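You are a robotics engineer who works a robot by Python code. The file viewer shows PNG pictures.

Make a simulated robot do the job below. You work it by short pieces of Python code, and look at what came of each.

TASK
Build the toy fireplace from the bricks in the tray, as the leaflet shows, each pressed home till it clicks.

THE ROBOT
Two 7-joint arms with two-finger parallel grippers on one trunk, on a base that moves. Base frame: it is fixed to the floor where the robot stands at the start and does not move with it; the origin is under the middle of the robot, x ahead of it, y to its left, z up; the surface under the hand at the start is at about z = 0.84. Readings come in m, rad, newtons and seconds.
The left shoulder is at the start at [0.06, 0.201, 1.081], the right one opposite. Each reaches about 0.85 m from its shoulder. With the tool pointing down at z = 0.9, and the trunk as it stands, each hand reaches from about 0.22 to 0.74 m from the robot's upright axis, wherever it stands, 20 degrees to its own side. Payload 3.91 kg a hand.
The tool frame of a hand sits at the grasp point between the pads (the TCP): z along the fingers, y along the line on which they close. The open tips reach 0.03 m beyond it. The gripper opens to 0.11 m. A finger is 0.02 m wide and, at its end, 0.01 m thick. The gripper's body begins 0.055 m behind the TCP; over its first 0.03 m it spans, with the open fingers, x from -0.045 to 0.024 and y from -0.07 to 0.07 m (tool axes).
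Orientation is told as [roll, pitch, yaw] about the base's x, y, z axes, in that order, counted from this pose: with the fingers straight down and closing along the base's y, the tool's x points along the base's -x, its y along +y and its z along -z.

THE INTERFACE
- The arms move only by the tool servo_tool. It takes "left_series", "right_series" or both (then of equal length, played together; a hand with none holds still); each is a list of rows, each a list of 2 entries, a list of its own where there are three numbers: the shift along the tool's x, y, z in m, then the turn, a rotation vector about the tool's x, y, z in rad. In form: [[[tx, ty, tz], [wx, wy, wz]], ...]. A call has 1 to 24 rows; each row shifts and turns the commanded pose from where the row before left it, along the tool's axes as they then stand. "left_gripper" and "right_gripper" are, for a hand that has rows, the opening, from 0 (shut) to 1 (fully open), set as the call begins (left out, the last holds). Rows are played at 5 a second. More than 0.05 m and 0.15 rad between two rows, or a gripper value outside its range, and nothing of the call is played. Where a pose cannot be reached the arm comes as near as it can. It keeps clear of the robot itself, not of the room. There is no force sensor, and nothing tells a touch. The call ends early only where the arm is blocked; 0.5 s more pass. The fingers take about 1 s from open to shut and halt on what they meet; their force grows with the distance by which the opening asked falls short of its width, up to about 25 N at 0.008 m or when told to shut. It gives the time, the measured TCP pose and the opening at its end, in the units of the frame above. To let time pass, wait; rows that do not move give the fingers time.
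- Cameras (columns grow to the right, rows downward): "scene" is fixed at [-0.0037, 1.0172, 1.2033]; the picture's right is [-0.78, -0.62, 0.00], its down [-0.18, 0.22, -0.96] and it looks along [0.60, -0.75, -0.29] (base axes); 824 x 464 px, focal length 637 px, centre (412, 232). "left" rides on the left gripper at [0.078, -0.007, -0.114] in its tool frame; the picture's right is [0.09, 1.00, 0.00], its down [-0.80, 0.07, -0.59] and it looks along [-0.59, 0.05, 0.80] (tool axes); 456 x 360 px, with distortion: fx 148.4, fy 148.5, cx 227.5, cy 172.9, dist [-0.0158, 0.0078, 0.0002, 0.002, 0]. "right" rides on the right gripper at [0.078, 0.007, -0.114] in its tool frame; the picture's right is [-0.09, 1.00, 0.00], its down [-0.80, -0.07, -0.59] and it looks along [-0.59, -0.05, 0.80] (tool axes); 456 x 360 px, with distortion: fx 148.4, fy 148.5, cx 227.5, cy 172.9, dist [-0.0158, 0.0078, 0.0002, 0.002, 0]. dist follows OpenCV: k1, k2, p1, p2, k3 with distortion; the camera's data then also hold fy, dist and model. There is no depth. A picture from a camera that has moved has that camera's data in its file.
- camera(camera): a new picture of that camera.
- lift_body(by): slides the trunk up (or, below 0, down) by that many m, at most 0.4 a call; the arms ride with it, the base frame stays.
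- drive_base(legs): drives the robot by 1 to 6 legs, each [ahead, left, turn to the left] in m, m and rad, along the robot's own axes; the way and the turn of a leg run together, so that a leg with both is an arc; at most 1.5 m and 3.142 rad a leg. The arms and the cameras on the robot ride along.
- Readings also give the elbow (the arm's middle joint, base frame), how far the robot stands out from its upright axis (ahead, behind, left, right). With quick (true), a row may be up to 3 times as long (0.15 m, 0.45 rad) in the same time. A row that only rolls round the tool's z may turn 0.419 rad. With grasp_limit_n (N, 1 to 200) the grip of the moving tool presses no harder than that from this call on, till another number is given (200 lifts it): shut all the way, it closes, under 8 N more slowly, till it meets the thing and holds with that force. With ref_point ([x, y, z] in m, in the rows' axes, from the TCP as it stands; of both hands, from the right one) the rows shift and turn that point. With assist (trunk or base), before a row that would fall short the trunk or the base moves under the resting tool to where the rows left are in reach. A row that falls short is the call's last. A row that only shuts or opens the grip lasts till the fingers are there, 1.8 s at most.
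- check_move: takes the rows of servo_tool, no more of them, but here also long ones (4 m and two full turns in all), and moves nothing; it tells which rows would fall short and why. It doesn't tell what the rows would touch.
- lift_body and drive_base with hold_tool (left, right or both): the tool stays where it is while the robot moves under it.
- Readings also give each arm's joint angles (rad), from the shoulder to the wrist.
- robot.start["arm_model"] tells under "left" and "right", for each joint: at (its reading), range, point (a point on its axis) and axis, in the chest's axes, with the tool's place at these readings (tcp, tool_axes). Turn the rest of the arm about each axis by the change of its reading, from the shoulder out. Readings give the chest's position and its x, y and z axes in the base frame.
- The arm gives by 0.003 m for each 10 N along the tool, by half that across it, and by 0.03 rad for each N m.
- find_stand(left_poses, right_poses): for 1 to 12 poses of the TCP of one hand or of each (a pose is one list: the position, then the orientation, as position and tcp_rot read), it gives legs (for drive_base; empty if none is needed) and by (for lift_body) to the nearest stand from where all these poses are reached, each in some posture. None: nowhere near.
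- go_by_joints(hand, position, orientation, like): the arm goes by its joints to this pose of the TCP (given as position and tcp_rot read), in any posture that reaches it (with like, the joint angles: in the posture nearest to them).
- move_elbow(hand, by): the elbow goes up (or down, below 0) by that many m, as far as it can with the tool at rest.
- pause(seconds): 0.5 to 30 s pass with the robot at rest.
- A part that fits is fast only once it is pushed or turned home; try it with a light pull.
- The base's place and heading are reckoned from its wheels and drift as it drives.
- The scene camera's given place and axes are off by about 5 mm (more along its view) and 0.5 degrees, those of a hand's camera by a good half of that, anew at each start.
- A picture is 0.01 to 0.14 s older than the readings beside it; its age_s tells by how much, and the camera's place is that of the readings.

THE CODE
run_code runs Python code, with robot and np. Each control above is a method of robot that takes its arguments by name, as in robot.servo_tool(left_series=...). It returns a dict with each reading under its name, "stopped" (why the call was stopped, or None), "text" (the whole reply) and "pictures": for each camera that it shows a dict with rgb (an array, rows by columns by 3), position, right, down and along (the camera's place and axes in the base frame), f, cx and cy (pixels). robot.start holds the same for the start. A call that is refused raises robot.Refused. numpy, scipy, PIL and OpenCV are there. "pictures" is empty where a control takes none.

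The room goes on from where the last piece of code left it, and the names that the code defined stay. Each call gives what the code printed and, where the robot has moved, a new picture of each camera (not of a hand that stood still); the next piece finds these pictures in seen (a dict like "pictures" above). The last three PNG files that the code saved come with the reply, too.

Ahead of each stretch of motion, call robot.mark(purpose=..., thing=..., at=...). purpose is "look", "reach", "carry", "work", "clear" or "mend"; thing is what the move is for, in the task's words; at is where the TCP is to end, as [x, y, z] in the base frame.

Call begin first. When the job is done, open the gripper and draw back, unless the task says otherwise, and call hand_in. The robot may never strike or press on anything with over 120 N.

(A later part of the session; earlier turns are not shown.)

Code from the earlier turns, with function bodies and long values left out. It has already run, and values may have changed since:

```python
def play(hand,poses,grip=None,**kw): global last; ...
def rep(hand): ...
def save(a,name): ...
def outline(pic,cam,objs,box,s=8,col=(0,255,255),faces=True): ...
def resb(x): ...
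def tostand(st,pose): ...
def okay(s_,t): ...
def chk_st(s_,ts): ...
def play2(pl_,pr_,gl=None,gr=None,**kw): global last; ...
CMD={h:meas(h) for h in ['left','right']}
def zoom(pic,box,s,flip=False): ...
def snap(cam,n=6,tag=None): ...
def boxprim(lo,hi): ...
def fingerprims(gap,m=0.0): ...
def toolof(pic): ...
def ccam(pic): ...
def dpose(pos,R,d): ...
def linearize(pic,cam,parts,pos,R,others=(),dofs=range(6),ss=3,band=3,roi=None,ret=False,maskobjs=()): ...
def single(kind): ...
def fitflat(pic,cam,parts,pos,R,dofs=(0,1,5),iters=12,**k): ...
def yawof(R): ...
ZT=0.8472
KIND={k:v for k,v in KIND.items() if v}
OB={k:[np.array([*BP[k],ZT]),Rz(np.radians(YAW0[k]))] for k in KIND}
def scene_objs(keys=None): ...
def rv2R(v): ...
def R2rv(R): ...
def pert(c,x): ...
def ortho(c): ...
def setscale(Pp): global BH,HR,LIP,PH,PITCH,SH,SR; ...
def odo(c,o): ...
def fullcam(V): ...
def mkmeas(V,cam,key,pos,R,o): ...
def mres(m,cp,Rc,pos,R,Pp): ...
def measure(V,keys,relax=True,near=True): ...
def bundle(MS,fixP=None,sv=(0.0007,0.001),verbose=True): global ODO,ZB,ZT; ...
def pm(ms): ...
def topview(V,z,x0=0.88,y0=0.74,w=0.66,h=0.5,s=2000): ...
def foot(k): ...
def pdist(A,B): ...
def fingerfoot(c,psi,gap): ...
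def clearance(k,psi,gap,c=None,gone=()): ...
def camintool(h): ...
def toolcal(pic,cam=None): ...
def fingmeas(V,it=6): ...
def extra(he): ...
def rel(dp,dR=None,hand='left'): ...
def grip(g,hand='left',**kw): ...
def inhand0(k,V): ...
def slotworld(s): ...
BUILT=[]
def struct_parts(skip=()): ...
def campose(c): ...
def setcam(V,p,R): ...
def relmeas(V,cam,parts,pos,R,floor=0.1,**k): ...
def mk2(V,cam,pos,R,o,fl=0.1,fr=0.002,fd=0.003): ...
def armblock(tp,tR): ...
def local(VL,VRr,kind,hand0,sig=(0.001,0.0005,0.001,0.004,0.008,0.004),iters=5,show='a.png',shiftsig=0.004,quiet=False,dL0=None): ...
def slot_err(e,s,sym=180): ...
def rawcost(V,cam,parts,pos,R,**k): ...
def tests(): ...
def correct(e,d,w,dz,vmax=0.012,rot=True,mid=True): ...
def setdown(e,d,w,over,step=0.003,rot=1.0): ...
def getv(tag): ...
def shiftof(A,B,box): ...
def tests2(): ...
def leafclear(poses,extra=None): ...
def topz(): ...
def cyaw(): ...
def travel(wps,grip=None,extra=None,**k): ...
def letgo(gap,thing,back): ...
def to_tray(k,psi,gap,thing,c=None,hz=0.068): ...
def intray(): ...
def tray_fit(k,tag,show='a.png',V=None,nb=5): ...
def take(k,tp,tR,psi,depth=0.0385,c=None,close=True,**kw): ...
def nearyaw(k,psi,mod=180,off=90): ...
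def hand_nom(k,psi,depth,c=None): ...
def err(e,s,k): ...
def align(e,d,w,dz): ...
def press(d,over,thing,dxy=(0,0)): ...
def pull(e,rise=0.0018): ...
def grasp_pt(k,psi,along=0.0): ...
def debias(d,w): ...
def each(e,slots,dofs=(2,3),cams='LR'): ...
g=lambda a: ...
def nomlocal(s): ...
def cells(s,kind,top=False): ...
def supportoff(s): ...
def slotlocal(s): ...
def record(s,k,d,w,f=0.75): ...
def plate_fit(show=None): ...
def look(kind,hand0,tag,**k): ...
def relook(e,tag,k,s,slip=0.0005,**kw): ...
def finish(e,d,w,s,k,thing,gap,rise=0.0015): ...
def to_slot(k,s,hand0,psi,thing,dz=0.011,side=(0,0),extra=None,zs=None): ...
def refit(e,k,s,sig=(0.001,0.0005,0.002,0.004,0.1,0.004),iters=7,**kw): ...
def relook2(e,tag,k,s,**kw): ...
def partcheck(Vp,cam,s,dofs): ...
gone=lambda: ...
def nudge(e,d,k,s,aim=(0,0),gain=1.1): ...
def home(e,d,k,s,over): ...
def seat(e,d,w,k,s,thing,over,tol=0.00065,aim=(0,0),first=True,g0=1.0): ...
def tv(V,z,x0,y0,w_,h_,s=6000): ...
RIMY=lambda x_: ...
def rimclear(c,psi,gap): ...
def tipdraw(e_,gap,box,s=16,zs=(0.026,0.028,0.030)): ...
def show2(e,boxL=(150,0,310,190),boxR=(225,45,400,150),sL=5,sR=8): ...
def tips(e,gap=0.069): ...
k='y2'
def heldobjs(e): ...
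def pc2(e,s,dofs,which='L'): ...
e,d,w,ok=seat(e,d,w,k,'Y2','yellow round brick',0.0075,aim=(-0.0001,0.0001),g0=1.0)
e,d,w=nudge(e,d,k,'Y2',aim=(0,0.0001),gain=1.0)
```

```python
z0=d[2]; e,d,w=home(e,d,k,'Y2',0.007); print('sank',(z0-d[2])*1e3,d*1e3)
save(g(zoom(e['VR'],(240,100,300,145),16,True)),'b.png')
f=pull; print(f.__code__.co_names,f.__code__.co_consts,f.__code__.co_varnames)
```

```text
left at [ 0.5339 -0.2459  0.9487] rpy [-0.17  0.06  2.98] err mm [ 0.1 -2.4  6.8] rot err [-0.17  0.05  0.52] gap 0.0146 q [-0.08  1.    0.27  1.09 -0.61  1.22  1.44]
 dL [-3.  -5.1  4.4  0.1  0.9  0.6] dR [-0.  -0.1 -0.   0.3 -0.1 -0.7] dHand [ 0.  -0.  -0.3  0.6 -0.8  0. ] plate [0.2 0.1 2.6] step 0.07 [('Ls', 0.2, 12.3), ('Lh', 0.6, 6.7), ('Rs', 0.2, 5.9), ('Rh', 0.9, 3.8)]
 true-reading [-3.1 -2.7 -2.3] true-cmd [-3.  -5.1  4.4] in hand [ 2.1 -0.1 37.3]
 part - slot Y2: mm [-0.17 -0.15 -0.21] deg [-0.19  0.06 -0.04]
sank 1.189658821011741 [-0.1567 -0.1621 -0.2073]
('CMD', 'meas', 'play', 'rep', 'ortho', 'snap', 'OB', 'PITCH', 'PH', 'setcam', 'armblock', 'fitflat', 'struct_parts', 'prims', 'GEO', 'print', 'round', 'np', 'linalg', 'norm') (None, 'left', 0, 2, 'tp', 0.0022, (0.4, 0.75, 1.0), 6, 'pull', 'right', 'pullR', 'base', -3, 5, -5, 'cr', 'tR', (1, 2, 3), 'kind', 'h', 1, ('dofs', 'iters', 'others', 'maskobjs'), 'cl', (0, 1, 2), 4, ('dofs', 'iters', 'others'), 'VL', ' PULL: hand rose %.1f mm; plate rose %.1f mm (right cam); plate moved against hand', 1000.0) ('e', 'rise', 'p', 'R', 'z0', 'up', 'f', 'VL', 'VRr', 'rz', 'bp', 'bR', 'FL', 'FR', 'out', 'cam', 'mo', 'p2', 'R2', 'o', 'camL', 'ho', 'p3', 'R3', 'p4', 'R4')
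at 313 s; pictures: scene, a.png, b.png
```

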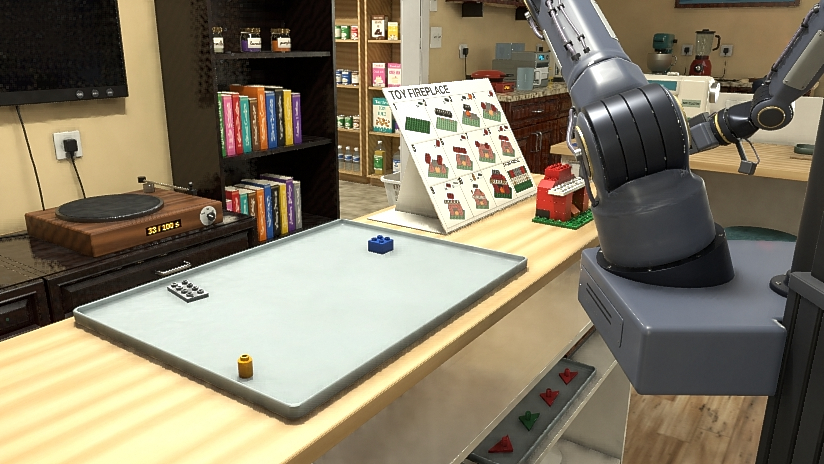

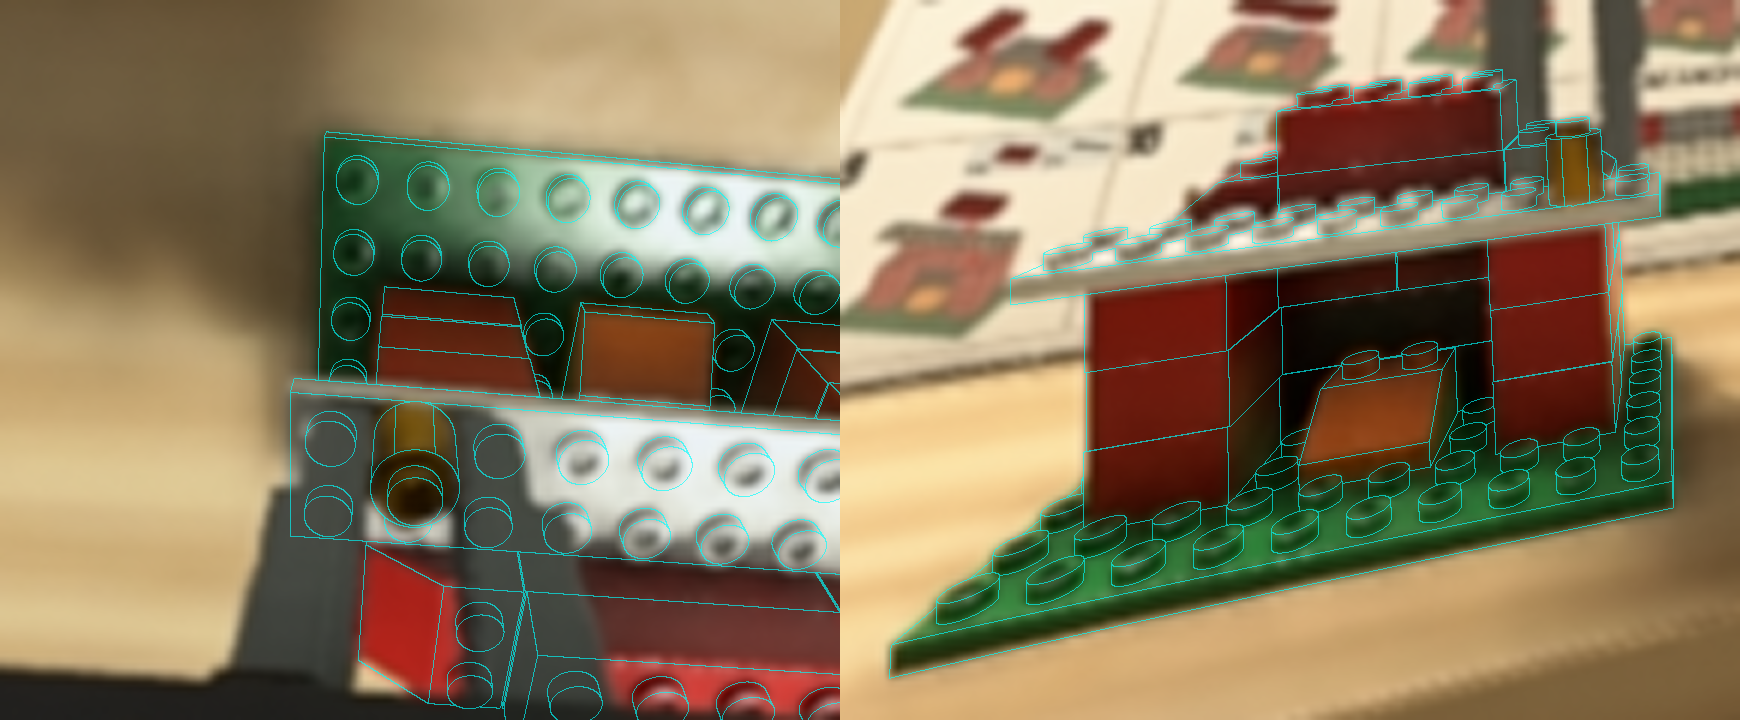

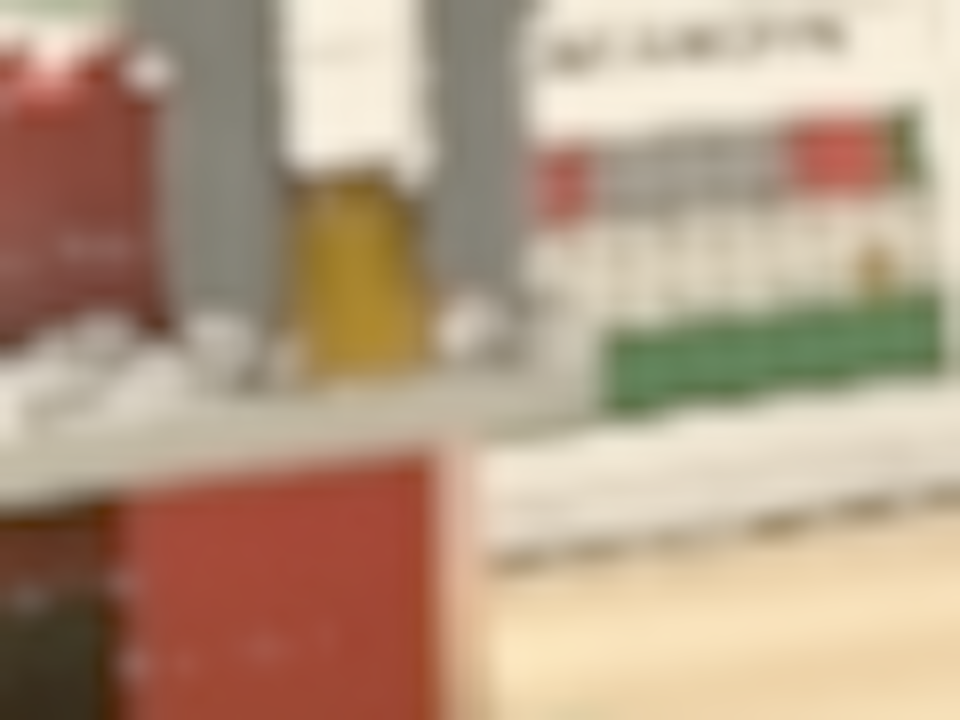

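```python
rz,pz,mv=pull(e,0.002); print(rz,pz,mv)
A=e['VR']; B=getv('pullR')
print('base right', shiftof(A,B,(258,62,285,100)),'white right',shiftof(A,B,(262,114,296,124)),'pillar',shiftof(A,B,(268,92,295,114)),'leaflet',shiftof(A,B,(345,115,395,150)))
save(np.hstack([g(zoom(A,(245,60,305,145),12,True)),g(zoom(B,(245,60,305,145),12,True))]),'b.png')
```

```text
left at [ 0.5344 -0.2452  0.9504] rpy [0.11 0.11 2.98] err mm [ 0.6 -1.7 -0.2] rot err [0.11 0.12 0.52] gap 0.0146 q [-0.09  1.    0.27  1.09 -0.6   1.23  1.44]
 PULL: hand rose 1.7 mm; plate rose 1.1 mm (right cam); plate moved against hand [-0.05 -0.35 -1.19]
0.0017000000000000348 0.001096523848592712 0.0012395100496600266
base right [0.54 0.73] white right [0.64 0.4 ] pillar [0.44 0.4 ] leaflet [0.15 0.07]
at 314 s; pictures: scene, b.png
```

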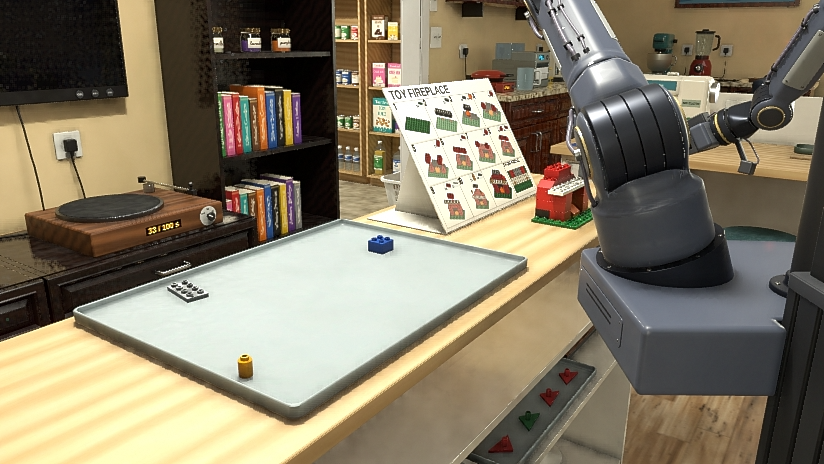

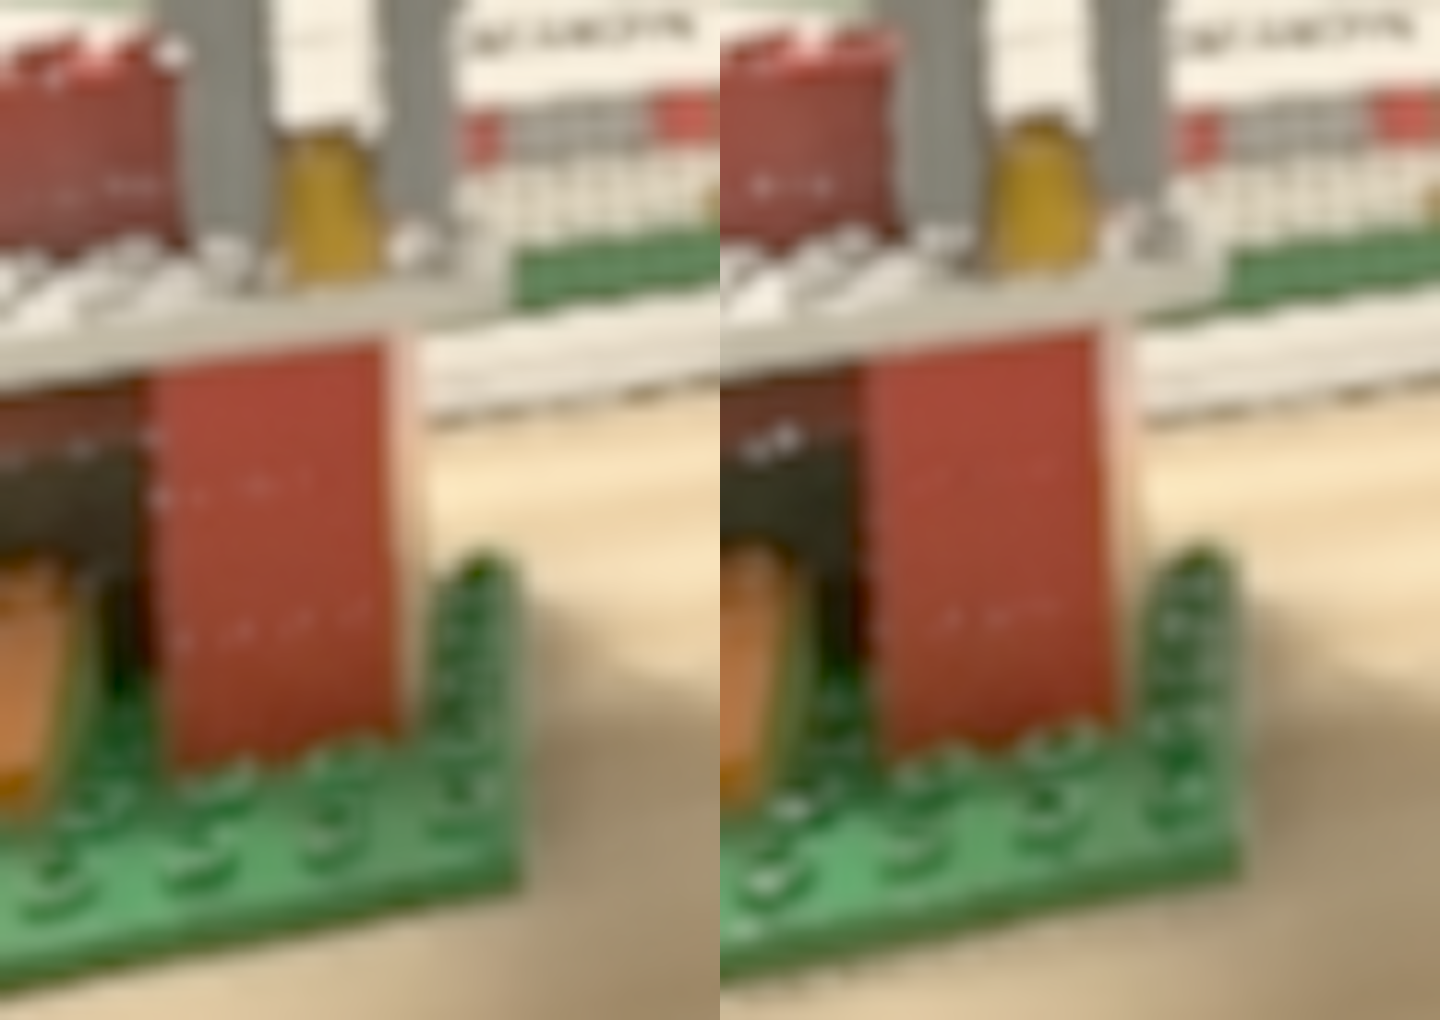

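```python
print('left-camera shift beside the brick',shiftof(e['VL'],getv('pull'),(245,135,272,160)))
record('Y2',k,d,w); letgo(0.0250,'yellow round brick',0.002)
k='y1'; psi=-8.0; c=grasp_pt(k,psi); print(psi,c,[ (ps,rimclear(grasp_pt(k,ps),ps,0.025)) for ps in (3,-8,-20,10)])
psi=3.0; c=grasp_pt(k,psi)
to_tray(k,psi,0.025,'yellow round brick',c=c+[0.001,0.001,0],hz=0.062)
V,tp,tR=tray_fit(k,'y1_h'); Vp,cam=plate_fit(); partcheck(Vp,cam,'Y2',(1,2)); save(g(zoom(Vp,(235,35,400,165),7,True)),'b.png')
c=grasp_pt(k,psi); print(psi,c,rimclear(c,psi,0.025))
```

```text
left-camera shift beside the brick [-0.18 -0.29]
 as built Y2 [ 0.09 -0.23 -1.5 ]
left at [ 0.5344 -0.2454  0.9488] rpy [0.06 0.17 2.86] err mm [ 0.6 -1.9  0.2] rot err [0.05 0.17 0.41] gap 0.0245 q [-0.09  1.    0.27  1.08 -0.6   1.23  1.44]
-8.0 [0.5124 0.6519 0.8445] [(3, 1.4), (-8, 0.4), (-20, 0.4), (10, 0.7)]
 rows 24 leaflet clearance 0.137
left at [0.5093 0.6526 0.9081] rpy [ 0.   -0.17  3.38] err mm [-6.8 -1.2 -0.6] rot err [ 0.01 -0.17  0.38] gap 0.0245 q [ 1.51  0.54 -0.67  1.5   0.62  0.96 -1.4 ]
 dv [-0.   0.8 -2.4 -0.5 -0.1 -0.1] y1 moved [0.4 0.1 0. ] [('y1', 3)] true-cmd [-7.9 -1.1  0.8]
 part in tool [-2.5 -1.2 65. ] yaw 1.8 tool [0.06 0.06 3.58]
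 plate [ 0.5337 -0.1926  0.8396] 2.92 moved [0.2 0.4 0. ] 6.3
 check Y2 [-0.   -0.84  0.15] [0. 0. 0.] 9.0
3.0 [0.5126 0.6523 0.8445] 1.4
at 321 s; pictures: scene, left, a.png, b.png
```

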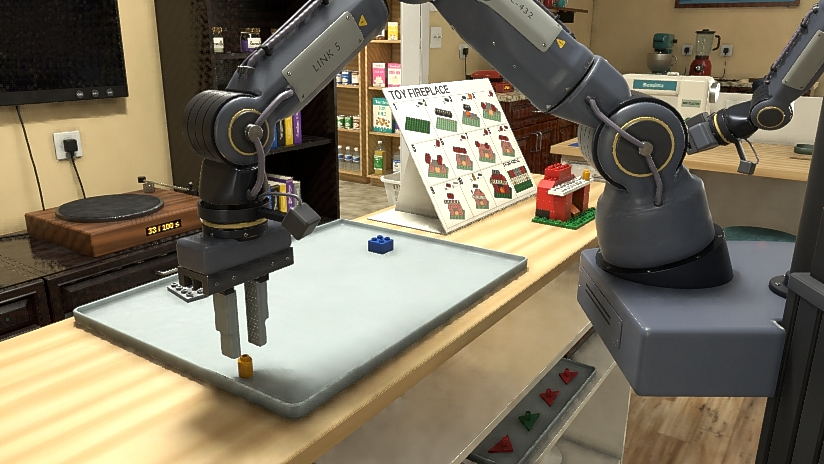

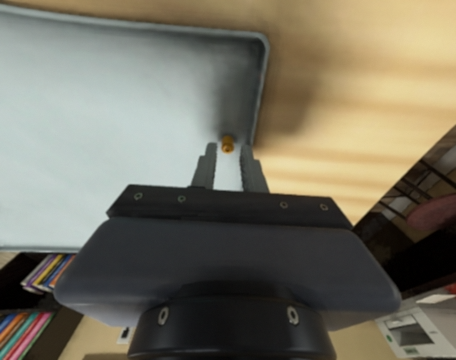

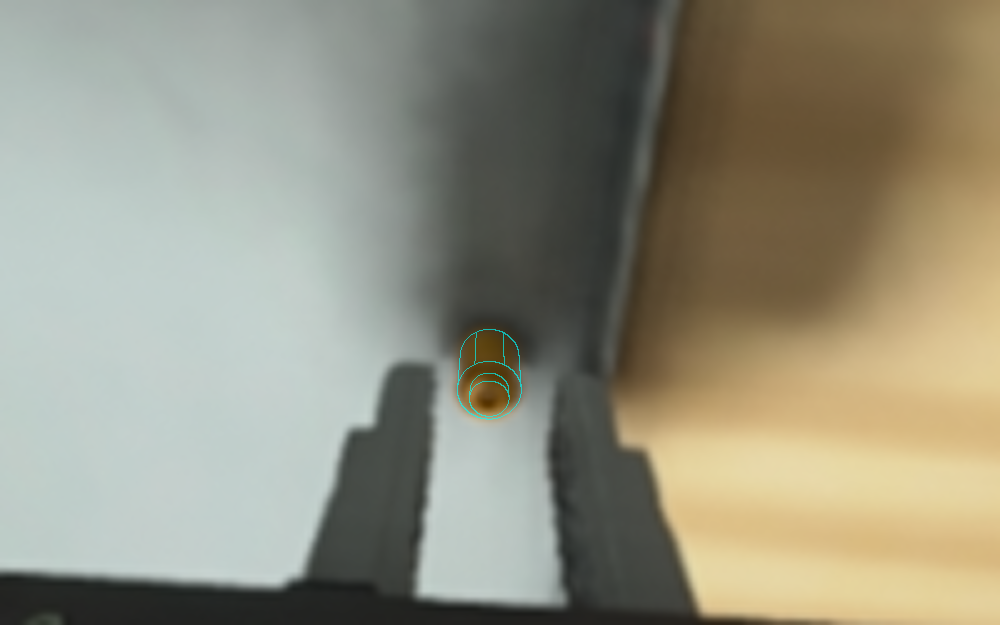

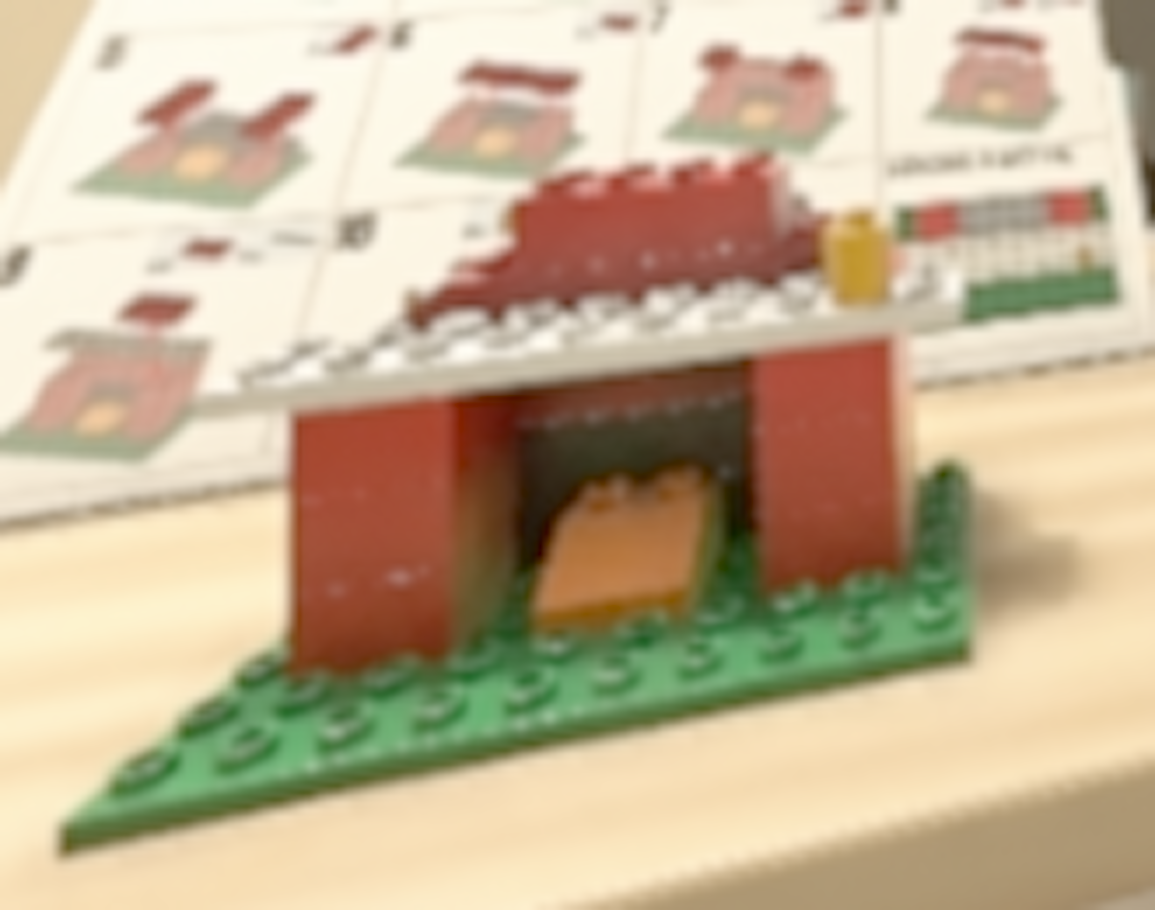

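```python
p,R=CMD['left']
tgt=np.array([c[0]-0.0005,c[1]-0.0005,ZT+0.0402]); dd=tgt-tp
robot.mark(purpose='reach',thing='yellow round brick',at=tgt.tolist())
play('left',[(p+dd*np.array([a,a,b]),R) for a,b in ((0.6,0.12),(1,0.35),(1,0.7),(1,0.92),(1,1))],grip=0.0217/0.11); rep('left')
V,tp,tR=tray_fit(k,'y1_g')
S=snap('scene',4); save(zoom(S,(205,320,285,400),10),'b.png')
```

```text
left at [0.5126 0.6499 0.8829] rpy [-0.    0.17  3.67] err mm [-7.4 -3.  -0.9] rot err [-0.01  0.17  0.67] gap 0.0213 q [ 1.52  0.59 -0.65  1.5   0.64  0.91 -1.41]
 dv [ 0.6 -0.3 -0.9  0.1  0.2  0.2] y1 moved [ 0.4 -0.2 -0. ] [('y1', 0)] true-cmd [-6.8 -2.1 -0.2]
 part in tool [ 2.1  0.8 39.2] yaw 1.8 tool [0.13 0.06 3.58]
at 322 s; pictures: scene, left, a.png, b.png
```

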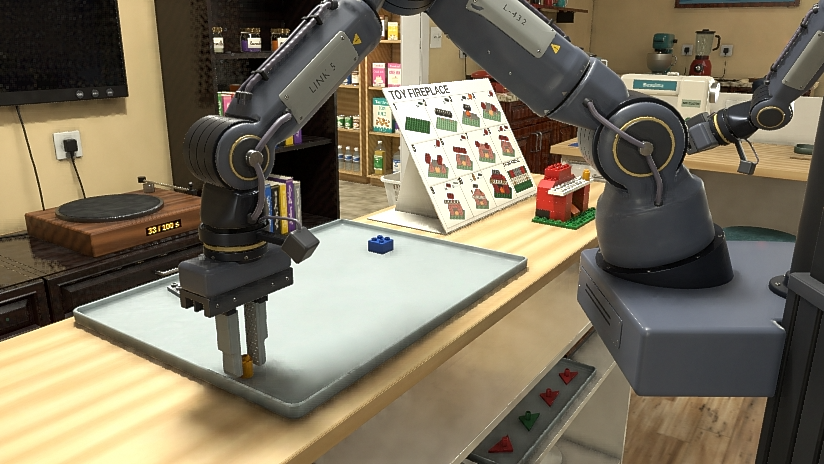

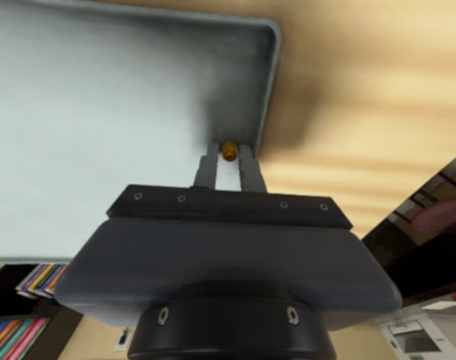

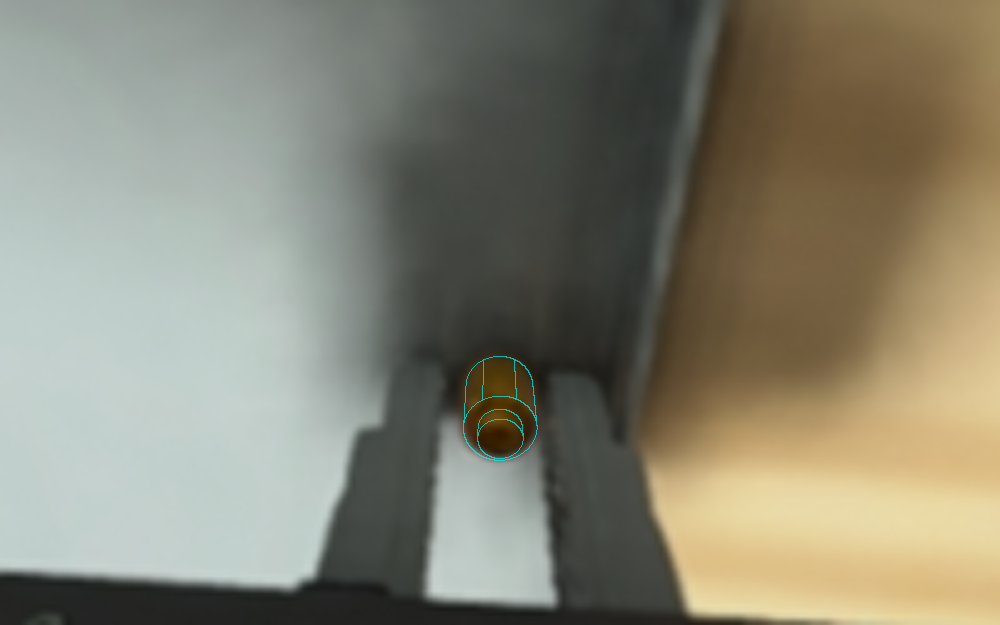

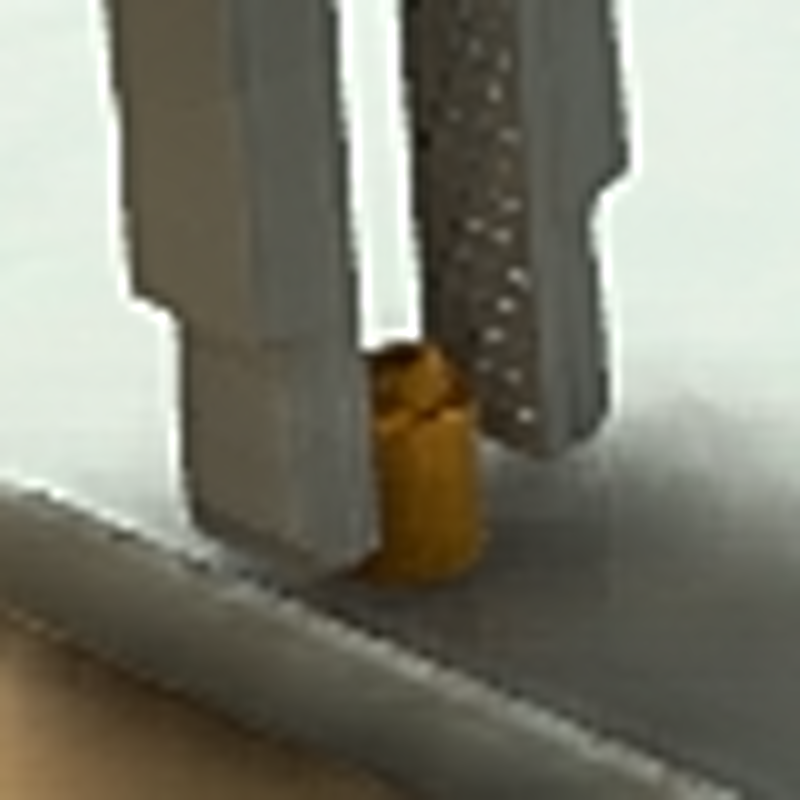

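```python
POFF=np.array([-0.0034,-0.0045,-0.0018])
grip(0.0)
hand0=(np.array([0.0022,-0.0004,0.0385]),np.diag([-1.,1,-1]))
to_slot(k,'Y1',hand0,-0.3,'yellow round brick',side=(0,0),dz=0.010)
e=look(KIND[k],hand0,'Y1_h',dL0=POFF); d,w=debias(*err(e,'Y1',k)); print(d*1e3,np.degrees(w))
```

```text
left at [0.5125 0.6501 0.8831] rpy [0.   0.23 3.67] err mm [-7.5 -2.8 -0.7] rot err [-0.01  0.23  0.67] gap 0.0142 q [ 1.52  0.59 -0.65  1.5   0.64  0.91 -1.41]
 rows 22 leaflet clearance 0.129
left at [ 0.5259 -0.1346  0.9603] rpy [ 0.06 -0.34  3.04] err mm [-2.6 -1.7  0.7] rot err [ 0.07 -0.34  0.41] gap 0.0142 q [ 0.04  0.7   0.27  1.57 -0.61  1.05  1.47]
 dL [-5.2 -4.5 -0.9  2.3 -2.6 -0.3] dR [ 0.  -0.   0.1  0.3 -0.1 -0.3] dHand [ 0.5  0.1 -0.6  0.9  0.5  0. ] plate [ 0.3  0.2 -0.6] step 0.11 [('Ls', 1.4, 9.1), ('Lh', 1.5, 6.8), ('Rs', 0.7, 5.6), ('Rh', 0.2, 5.7)]
 true-reading [-2.6 -2.9 -1.6] true-cmd [-5.2 -4.5 -0.9] in hand [ 2.7 -0.3 37.9]
 part - slot Y1: mm [-2.44  0.14 11.53] deg [ 0.16 -0.25  0.31]
[-2.4436  0.0126 11.5294] [ 0.     -0.     -0.1146]
at 328 s; pictures: scene, left, a.png
```

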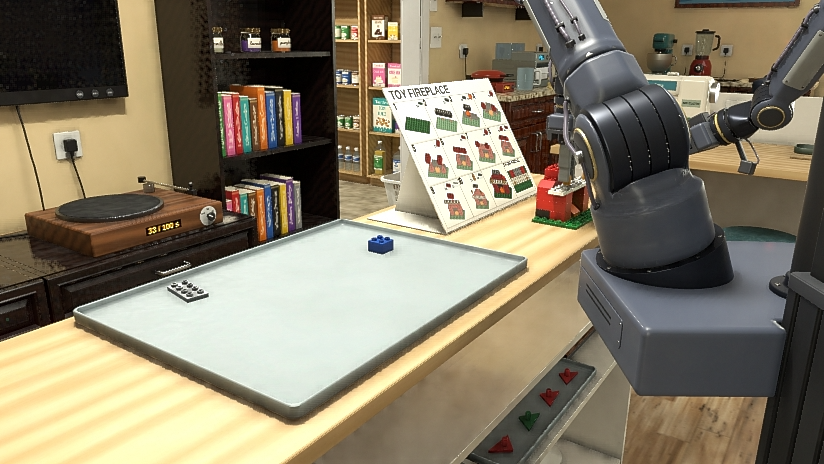

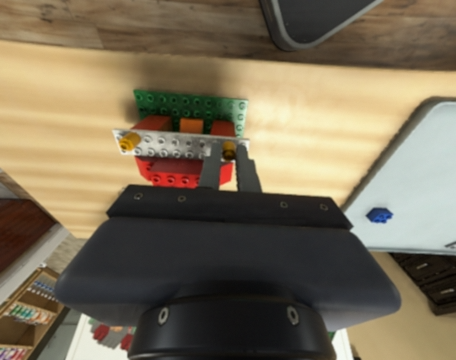

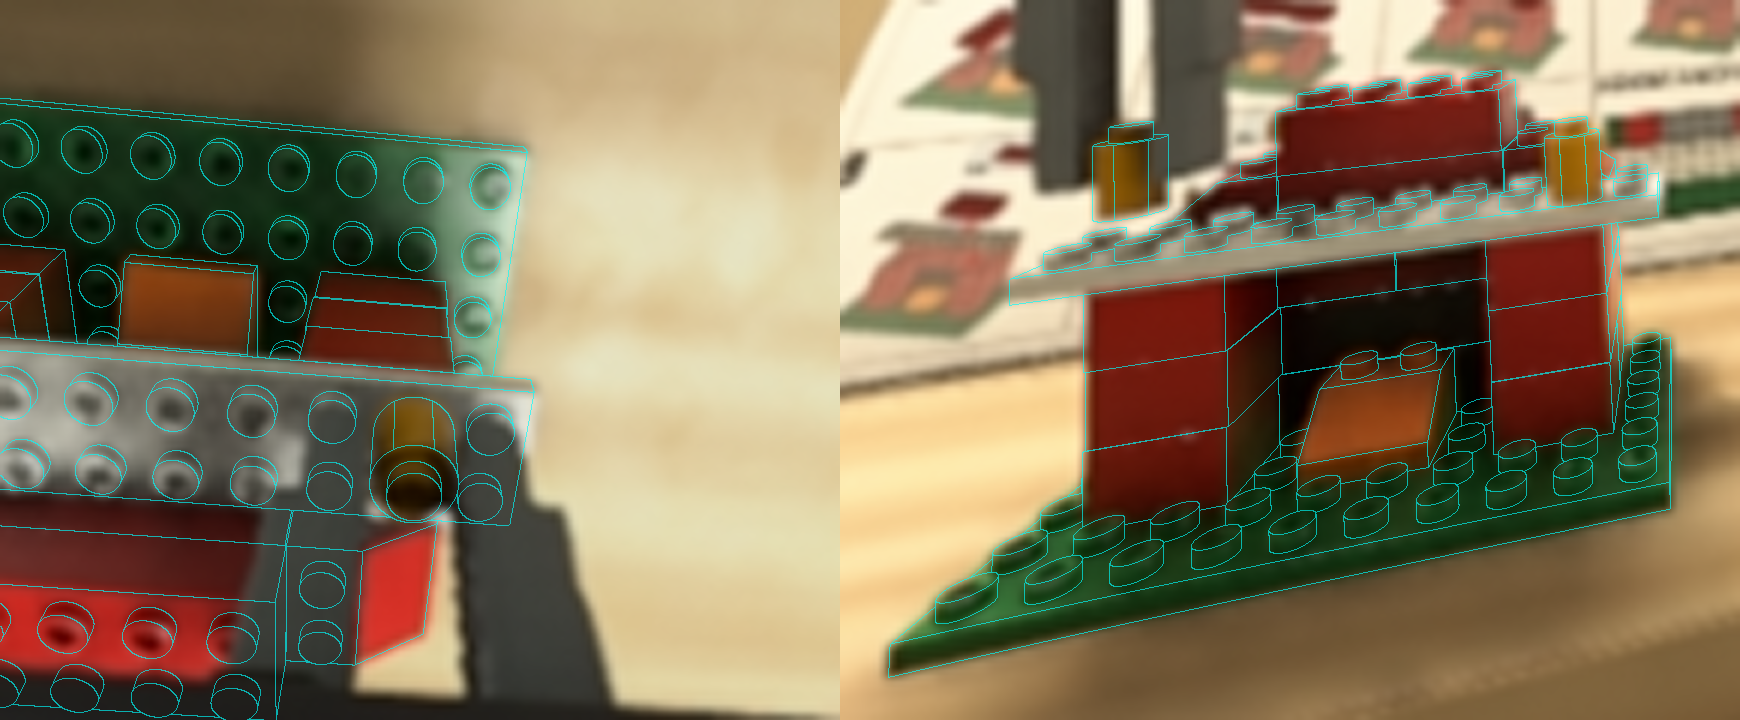

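```python
e,d,w,ok=seat(e,d,w,k,'Y1','yellow round brick',0.007,aim=(0.0004,0.0),g0=1.0); print(ok,d*1e3,np.degrees(w))
save(g(zoom(e['VR'],(330,95,390,140),16,True)),'b.png')
```

```text
left at [ 0.5299 -0.1347  0.9539] rpy [ 0.   -0.29  3.04] err mm [-1.5 -1.8  0.2] rot err [ 0.01 -0.29  0.41] gap 0.0142 q [ 0.05  0.71  0.26  1.56 -0.62  1.04  1.46]
 dL [-3.8 -4.8 -1.3  1.8 -2.8  0.6] dR [ 0.  -0.  -0.   0.3 -0.1 -0.2] dHand [ 0.   0.2 -0.1  0.8 -1.6  0. ] plate [-0.3  0.  -0.9] step 0.13 [('Ls', 0.9, 8.5), ('Lh', 2.1, 6.7), ('Rs', 0.4, 5.5), ('Rh', 2.2, 8.7)]
 true-reading [-2.3 -3.  -1.4] true-cmd [-3.8 -4.8 -1.3] in hand [ 2.7 -0.1 37.8]
 part - slot Y1: mm [ 2.08 -0.24  5.45] deg [ 0.1  -0.37  0.21]
left at [ 0.5289 -0.1361  0.9536] rpy [-0.   -0.29  2.98] err mm [-0.8 -3.3 -0.1] rot err [ 0.01 -0.29  0.35] gap 0.0142 q [ 0.04  0.71  0.26  1.57 -0.62  1.03  1.47]
 dL [-4.  -5.4 -1.4  3.2 -1.9 -0.1] dR [-0.  -0.1  0.1  0.4 -0.2 -0.5] dHand [ 0.1 -0.1 -0.1  0.4 -1.2  0. ] plate [-0.3 -0.3  0.7] step 0.29 [('Ls', 0.8, 9.0), ('Lh', 0.6, 7.5), ('Rs', 0.4, 5.3), ('Rh', 1.0, 6.7)]
 true-reading [-3.3 -2.  -1.3] true-cmd [-4.  -5.4 -1.4] in hand [ 2.9 -0.3 37.6]
 part - slot Y1: mm [ 0.23 -0.38  5.43] deg [ 0.18 -0.27  0.2 ]
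left at [ 0.5276 -0.136   0.9532] rpy [-0.   -0.29  2.98] err mm [-2.2 -3.5  3.6] rot err [ 0.01 -0.29  0.35] gap 0.0142 q [ 0.04  0.71  0.26  1.57 -0.62  1.03  1.47]
 dL [-5.1 -5.5  2.   2.5 -2.7 -0.4] dR [ 0.  -0.  -0.   0.4  0.1 -0. ] dHand [ 0.1 -0.  -0.1  1.  -3.4  0. ] plate [-0.3 -0.2 -1.2] step 0.18 [('Ls', 1.0, 8.9), ('Lh', 2.4, 7.6), ('Rs', 0.2, 5.5), ('Rh', 2.0, 5.6)]
 true-reading [-2.9 -1.9 -1.6] true-cmd [-5.1 -5.5  2. ] in hand [ 3.  -0.3 37.6]
 part - slot Y1: mm [-0.55 -0.09  4.82] deg [ 0.09 -0.51  0.33]
NOT CENTRED
False [-0.5436 -0.1133  4.8151] [ 0.     -0.     -0.1146]
at 330 s; pictures: scene, left, a.png, b.png
```

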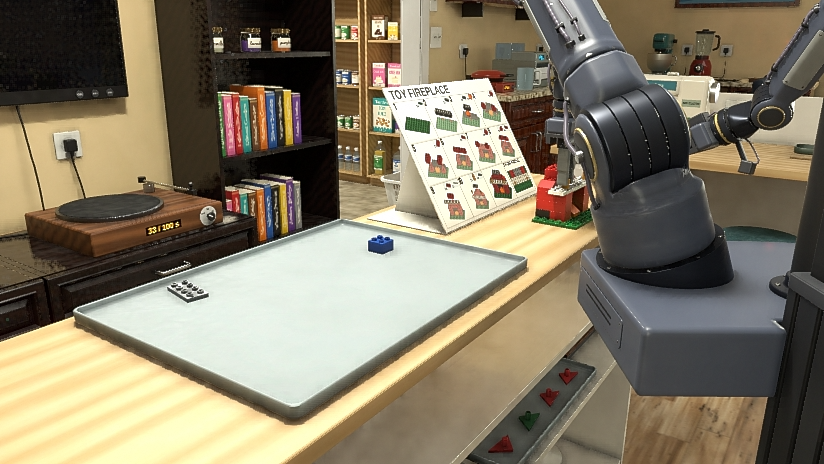

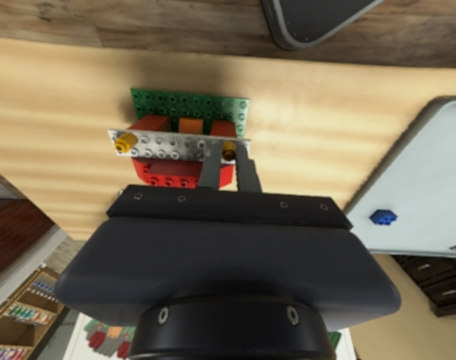

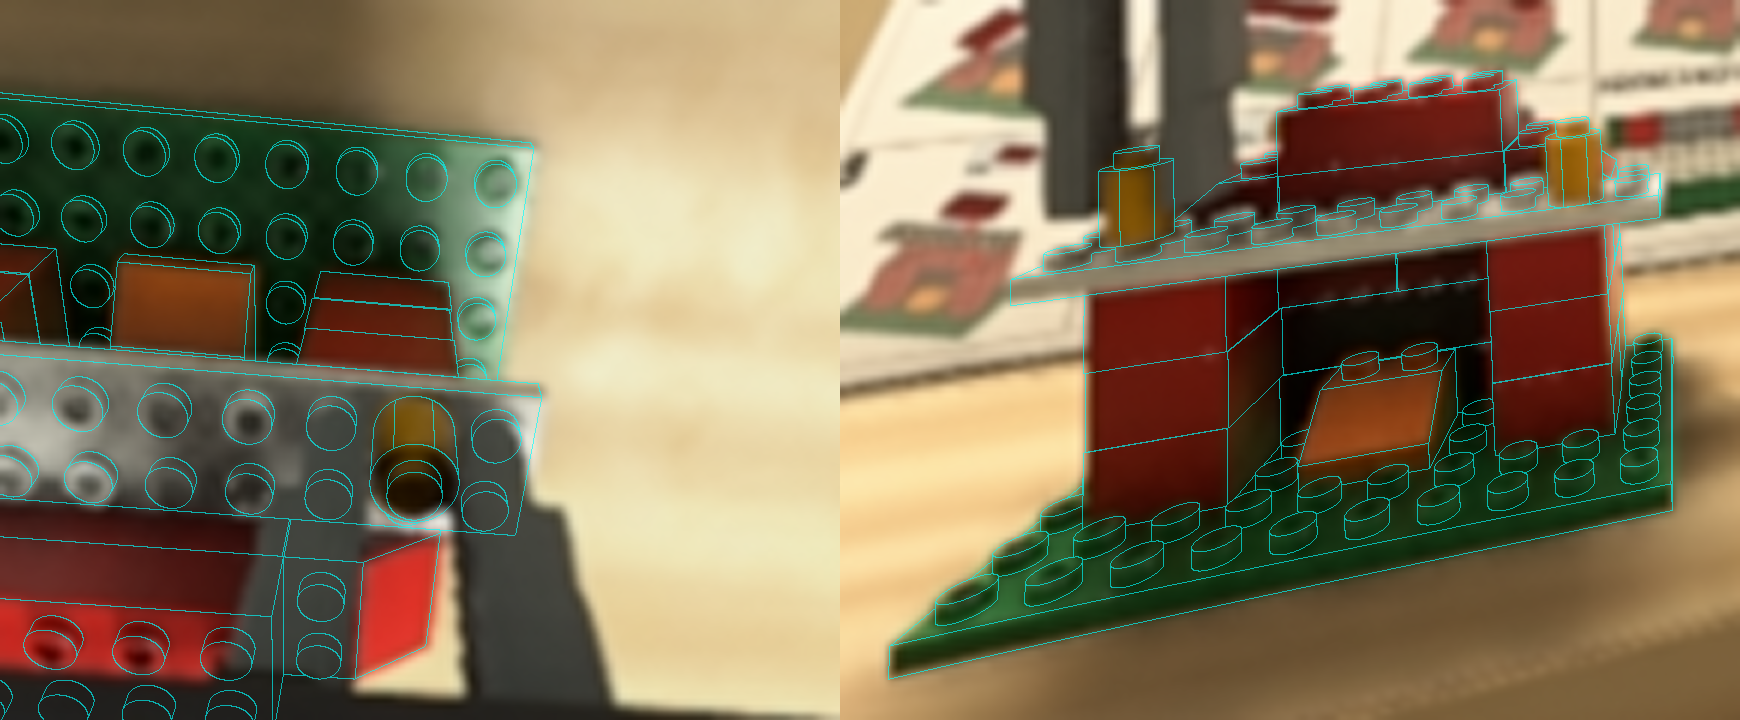

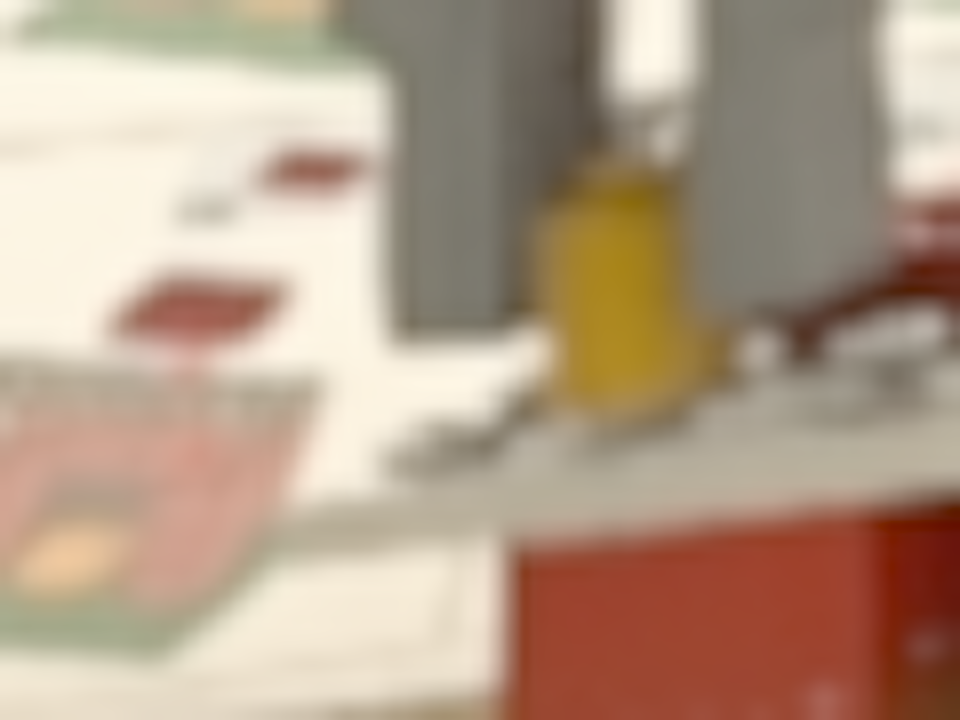

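```python
e2,d2,w2=refit(e,k,'Y1',show=None); print(d2*1e3)
pc2(e2,'MP',(0,1,5)); pc2(e2,'MP',(0,1,2,5)); pc2(e2,'MP',(1,2),'R')
show2(e2,boxL=(195,120,265,180),boxR=(330,95,390,140),sL=15,sR=18)
```

```text
dL [-5.1 -5.6  2.1  3.1 -2.3 -0.5] dR [ 0.  -0.1  0.   0.6  0.1 -0.1] dHand [ -0.1   0.   -0.1   0.8 -10.4   0. ] plate [-0.2 -0.1  0.1] step 0.18 [('Ls', 1.2, 8.9), ('Lh', 2.4, 7.7), ('Rs', 0.5, 5.5), ('Rh', 1.1, 5.9)]
 in hand [ 2.9 -0.2 37.5]
 part - slot Y1: mm [-0.32 -0.09  4.92] deg [ 0.08 -1.08  0.31]
[-0.3116 -0.1077  4.9246]
 check L MP [ 0.13 -0.39  0.  ] [0.   0.   0.12] 10.9
 check L MP [ 0.16 -0.43 -0.05] [0.   0.   0.14] 10.9
 check R MP [ 0.   -0.1  -0.01] [0. 0. 0.] 8.3
at 330 s; pictures: a.png, b.png
```

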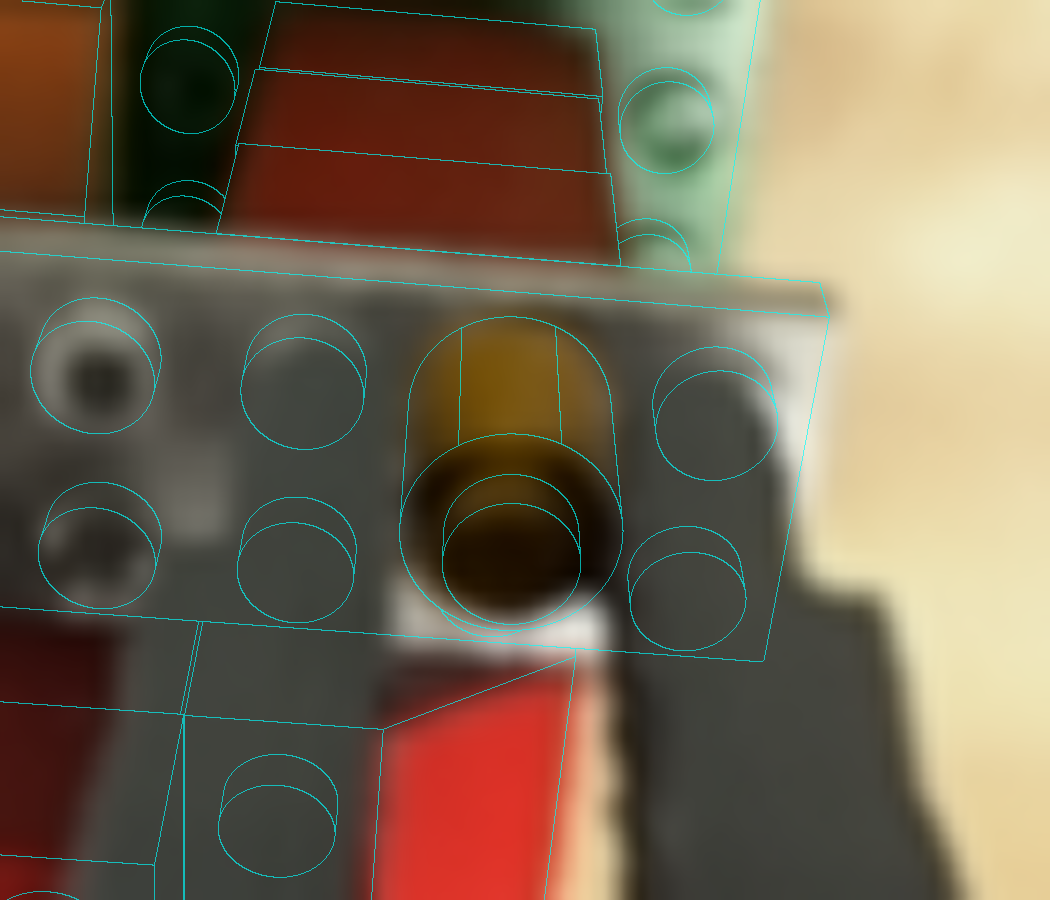

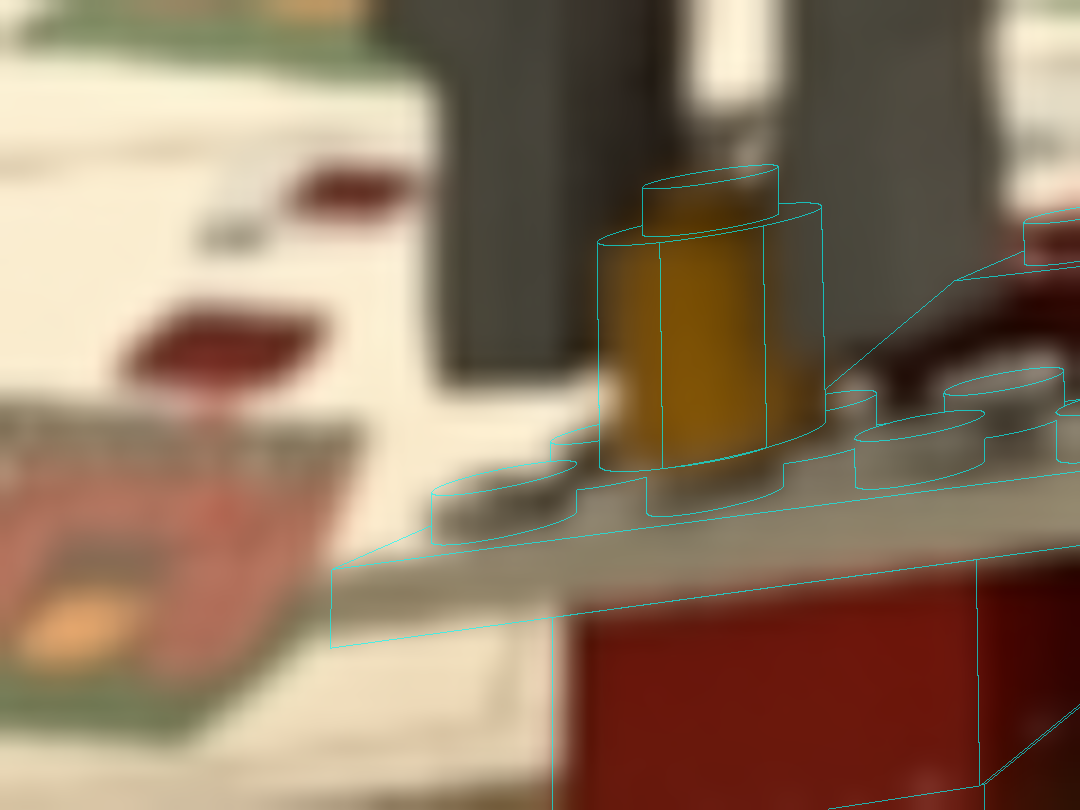

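```python
p,R=CMD['left']; bR=OB['base'][1]
def slide(p,R,dx,dy,up=0.0018,down=0.0008):
    v=OB['base'][1]@[dx,dy,0]
    play('left',[(p+[0,0,up],R),(p+0.5*v+[0,0,up],R),(p+v+[0,0,up],R),(p+v+[0,0,-down],R)]); rep('left')
slide(p,R,0.0012,0.0004)
e,d,w=relook(e,'Y1_n',k,'Y1',show=None); print(d*1e3)
save(g(zoom(e['VR'],(330,95,390,140),16,True)),'b.png')
```

```text
left at [ 0.5288 -0.1351  0.9533] rpy [-0.11 -0.23  2.98] err mm [-2.2 -3.1  4.5] rot err [-0.1  -0.23  0.35] gap 0.0142 q [ 0.05  0.71  0.26  1.57 -0.61  1.03  1.46]
 dL [-5.3 -5.3  2.9  2.5 -2.6 -0.7] dR [ 0.  -0.  -0.   0.3  0.2  0. ] dHand [-0.1 -0.1 -0.   0.7 -2.3  0. ] plate [ 0.2  0.1 -0. ] step 0.09 [('Ls', 1.0, 9.0), ('Lh', 1.6, 7.2), ('Rs', 0.2, 5.1), ('Rh', 2.3, 4.9)]
 true-reading [-3.1 -2.3 -1.6] true-cmd [-5.3 -5.3  2.9] in hand [ 2.9 -0.4 37.6]
 part - slot Y1: mm [0.41 0.26 4.84] deg [ 0.06 -0.34  0.21]
[0.3998 0.2835 4.8371]
at 331 s; pictures: scene, b.png
```

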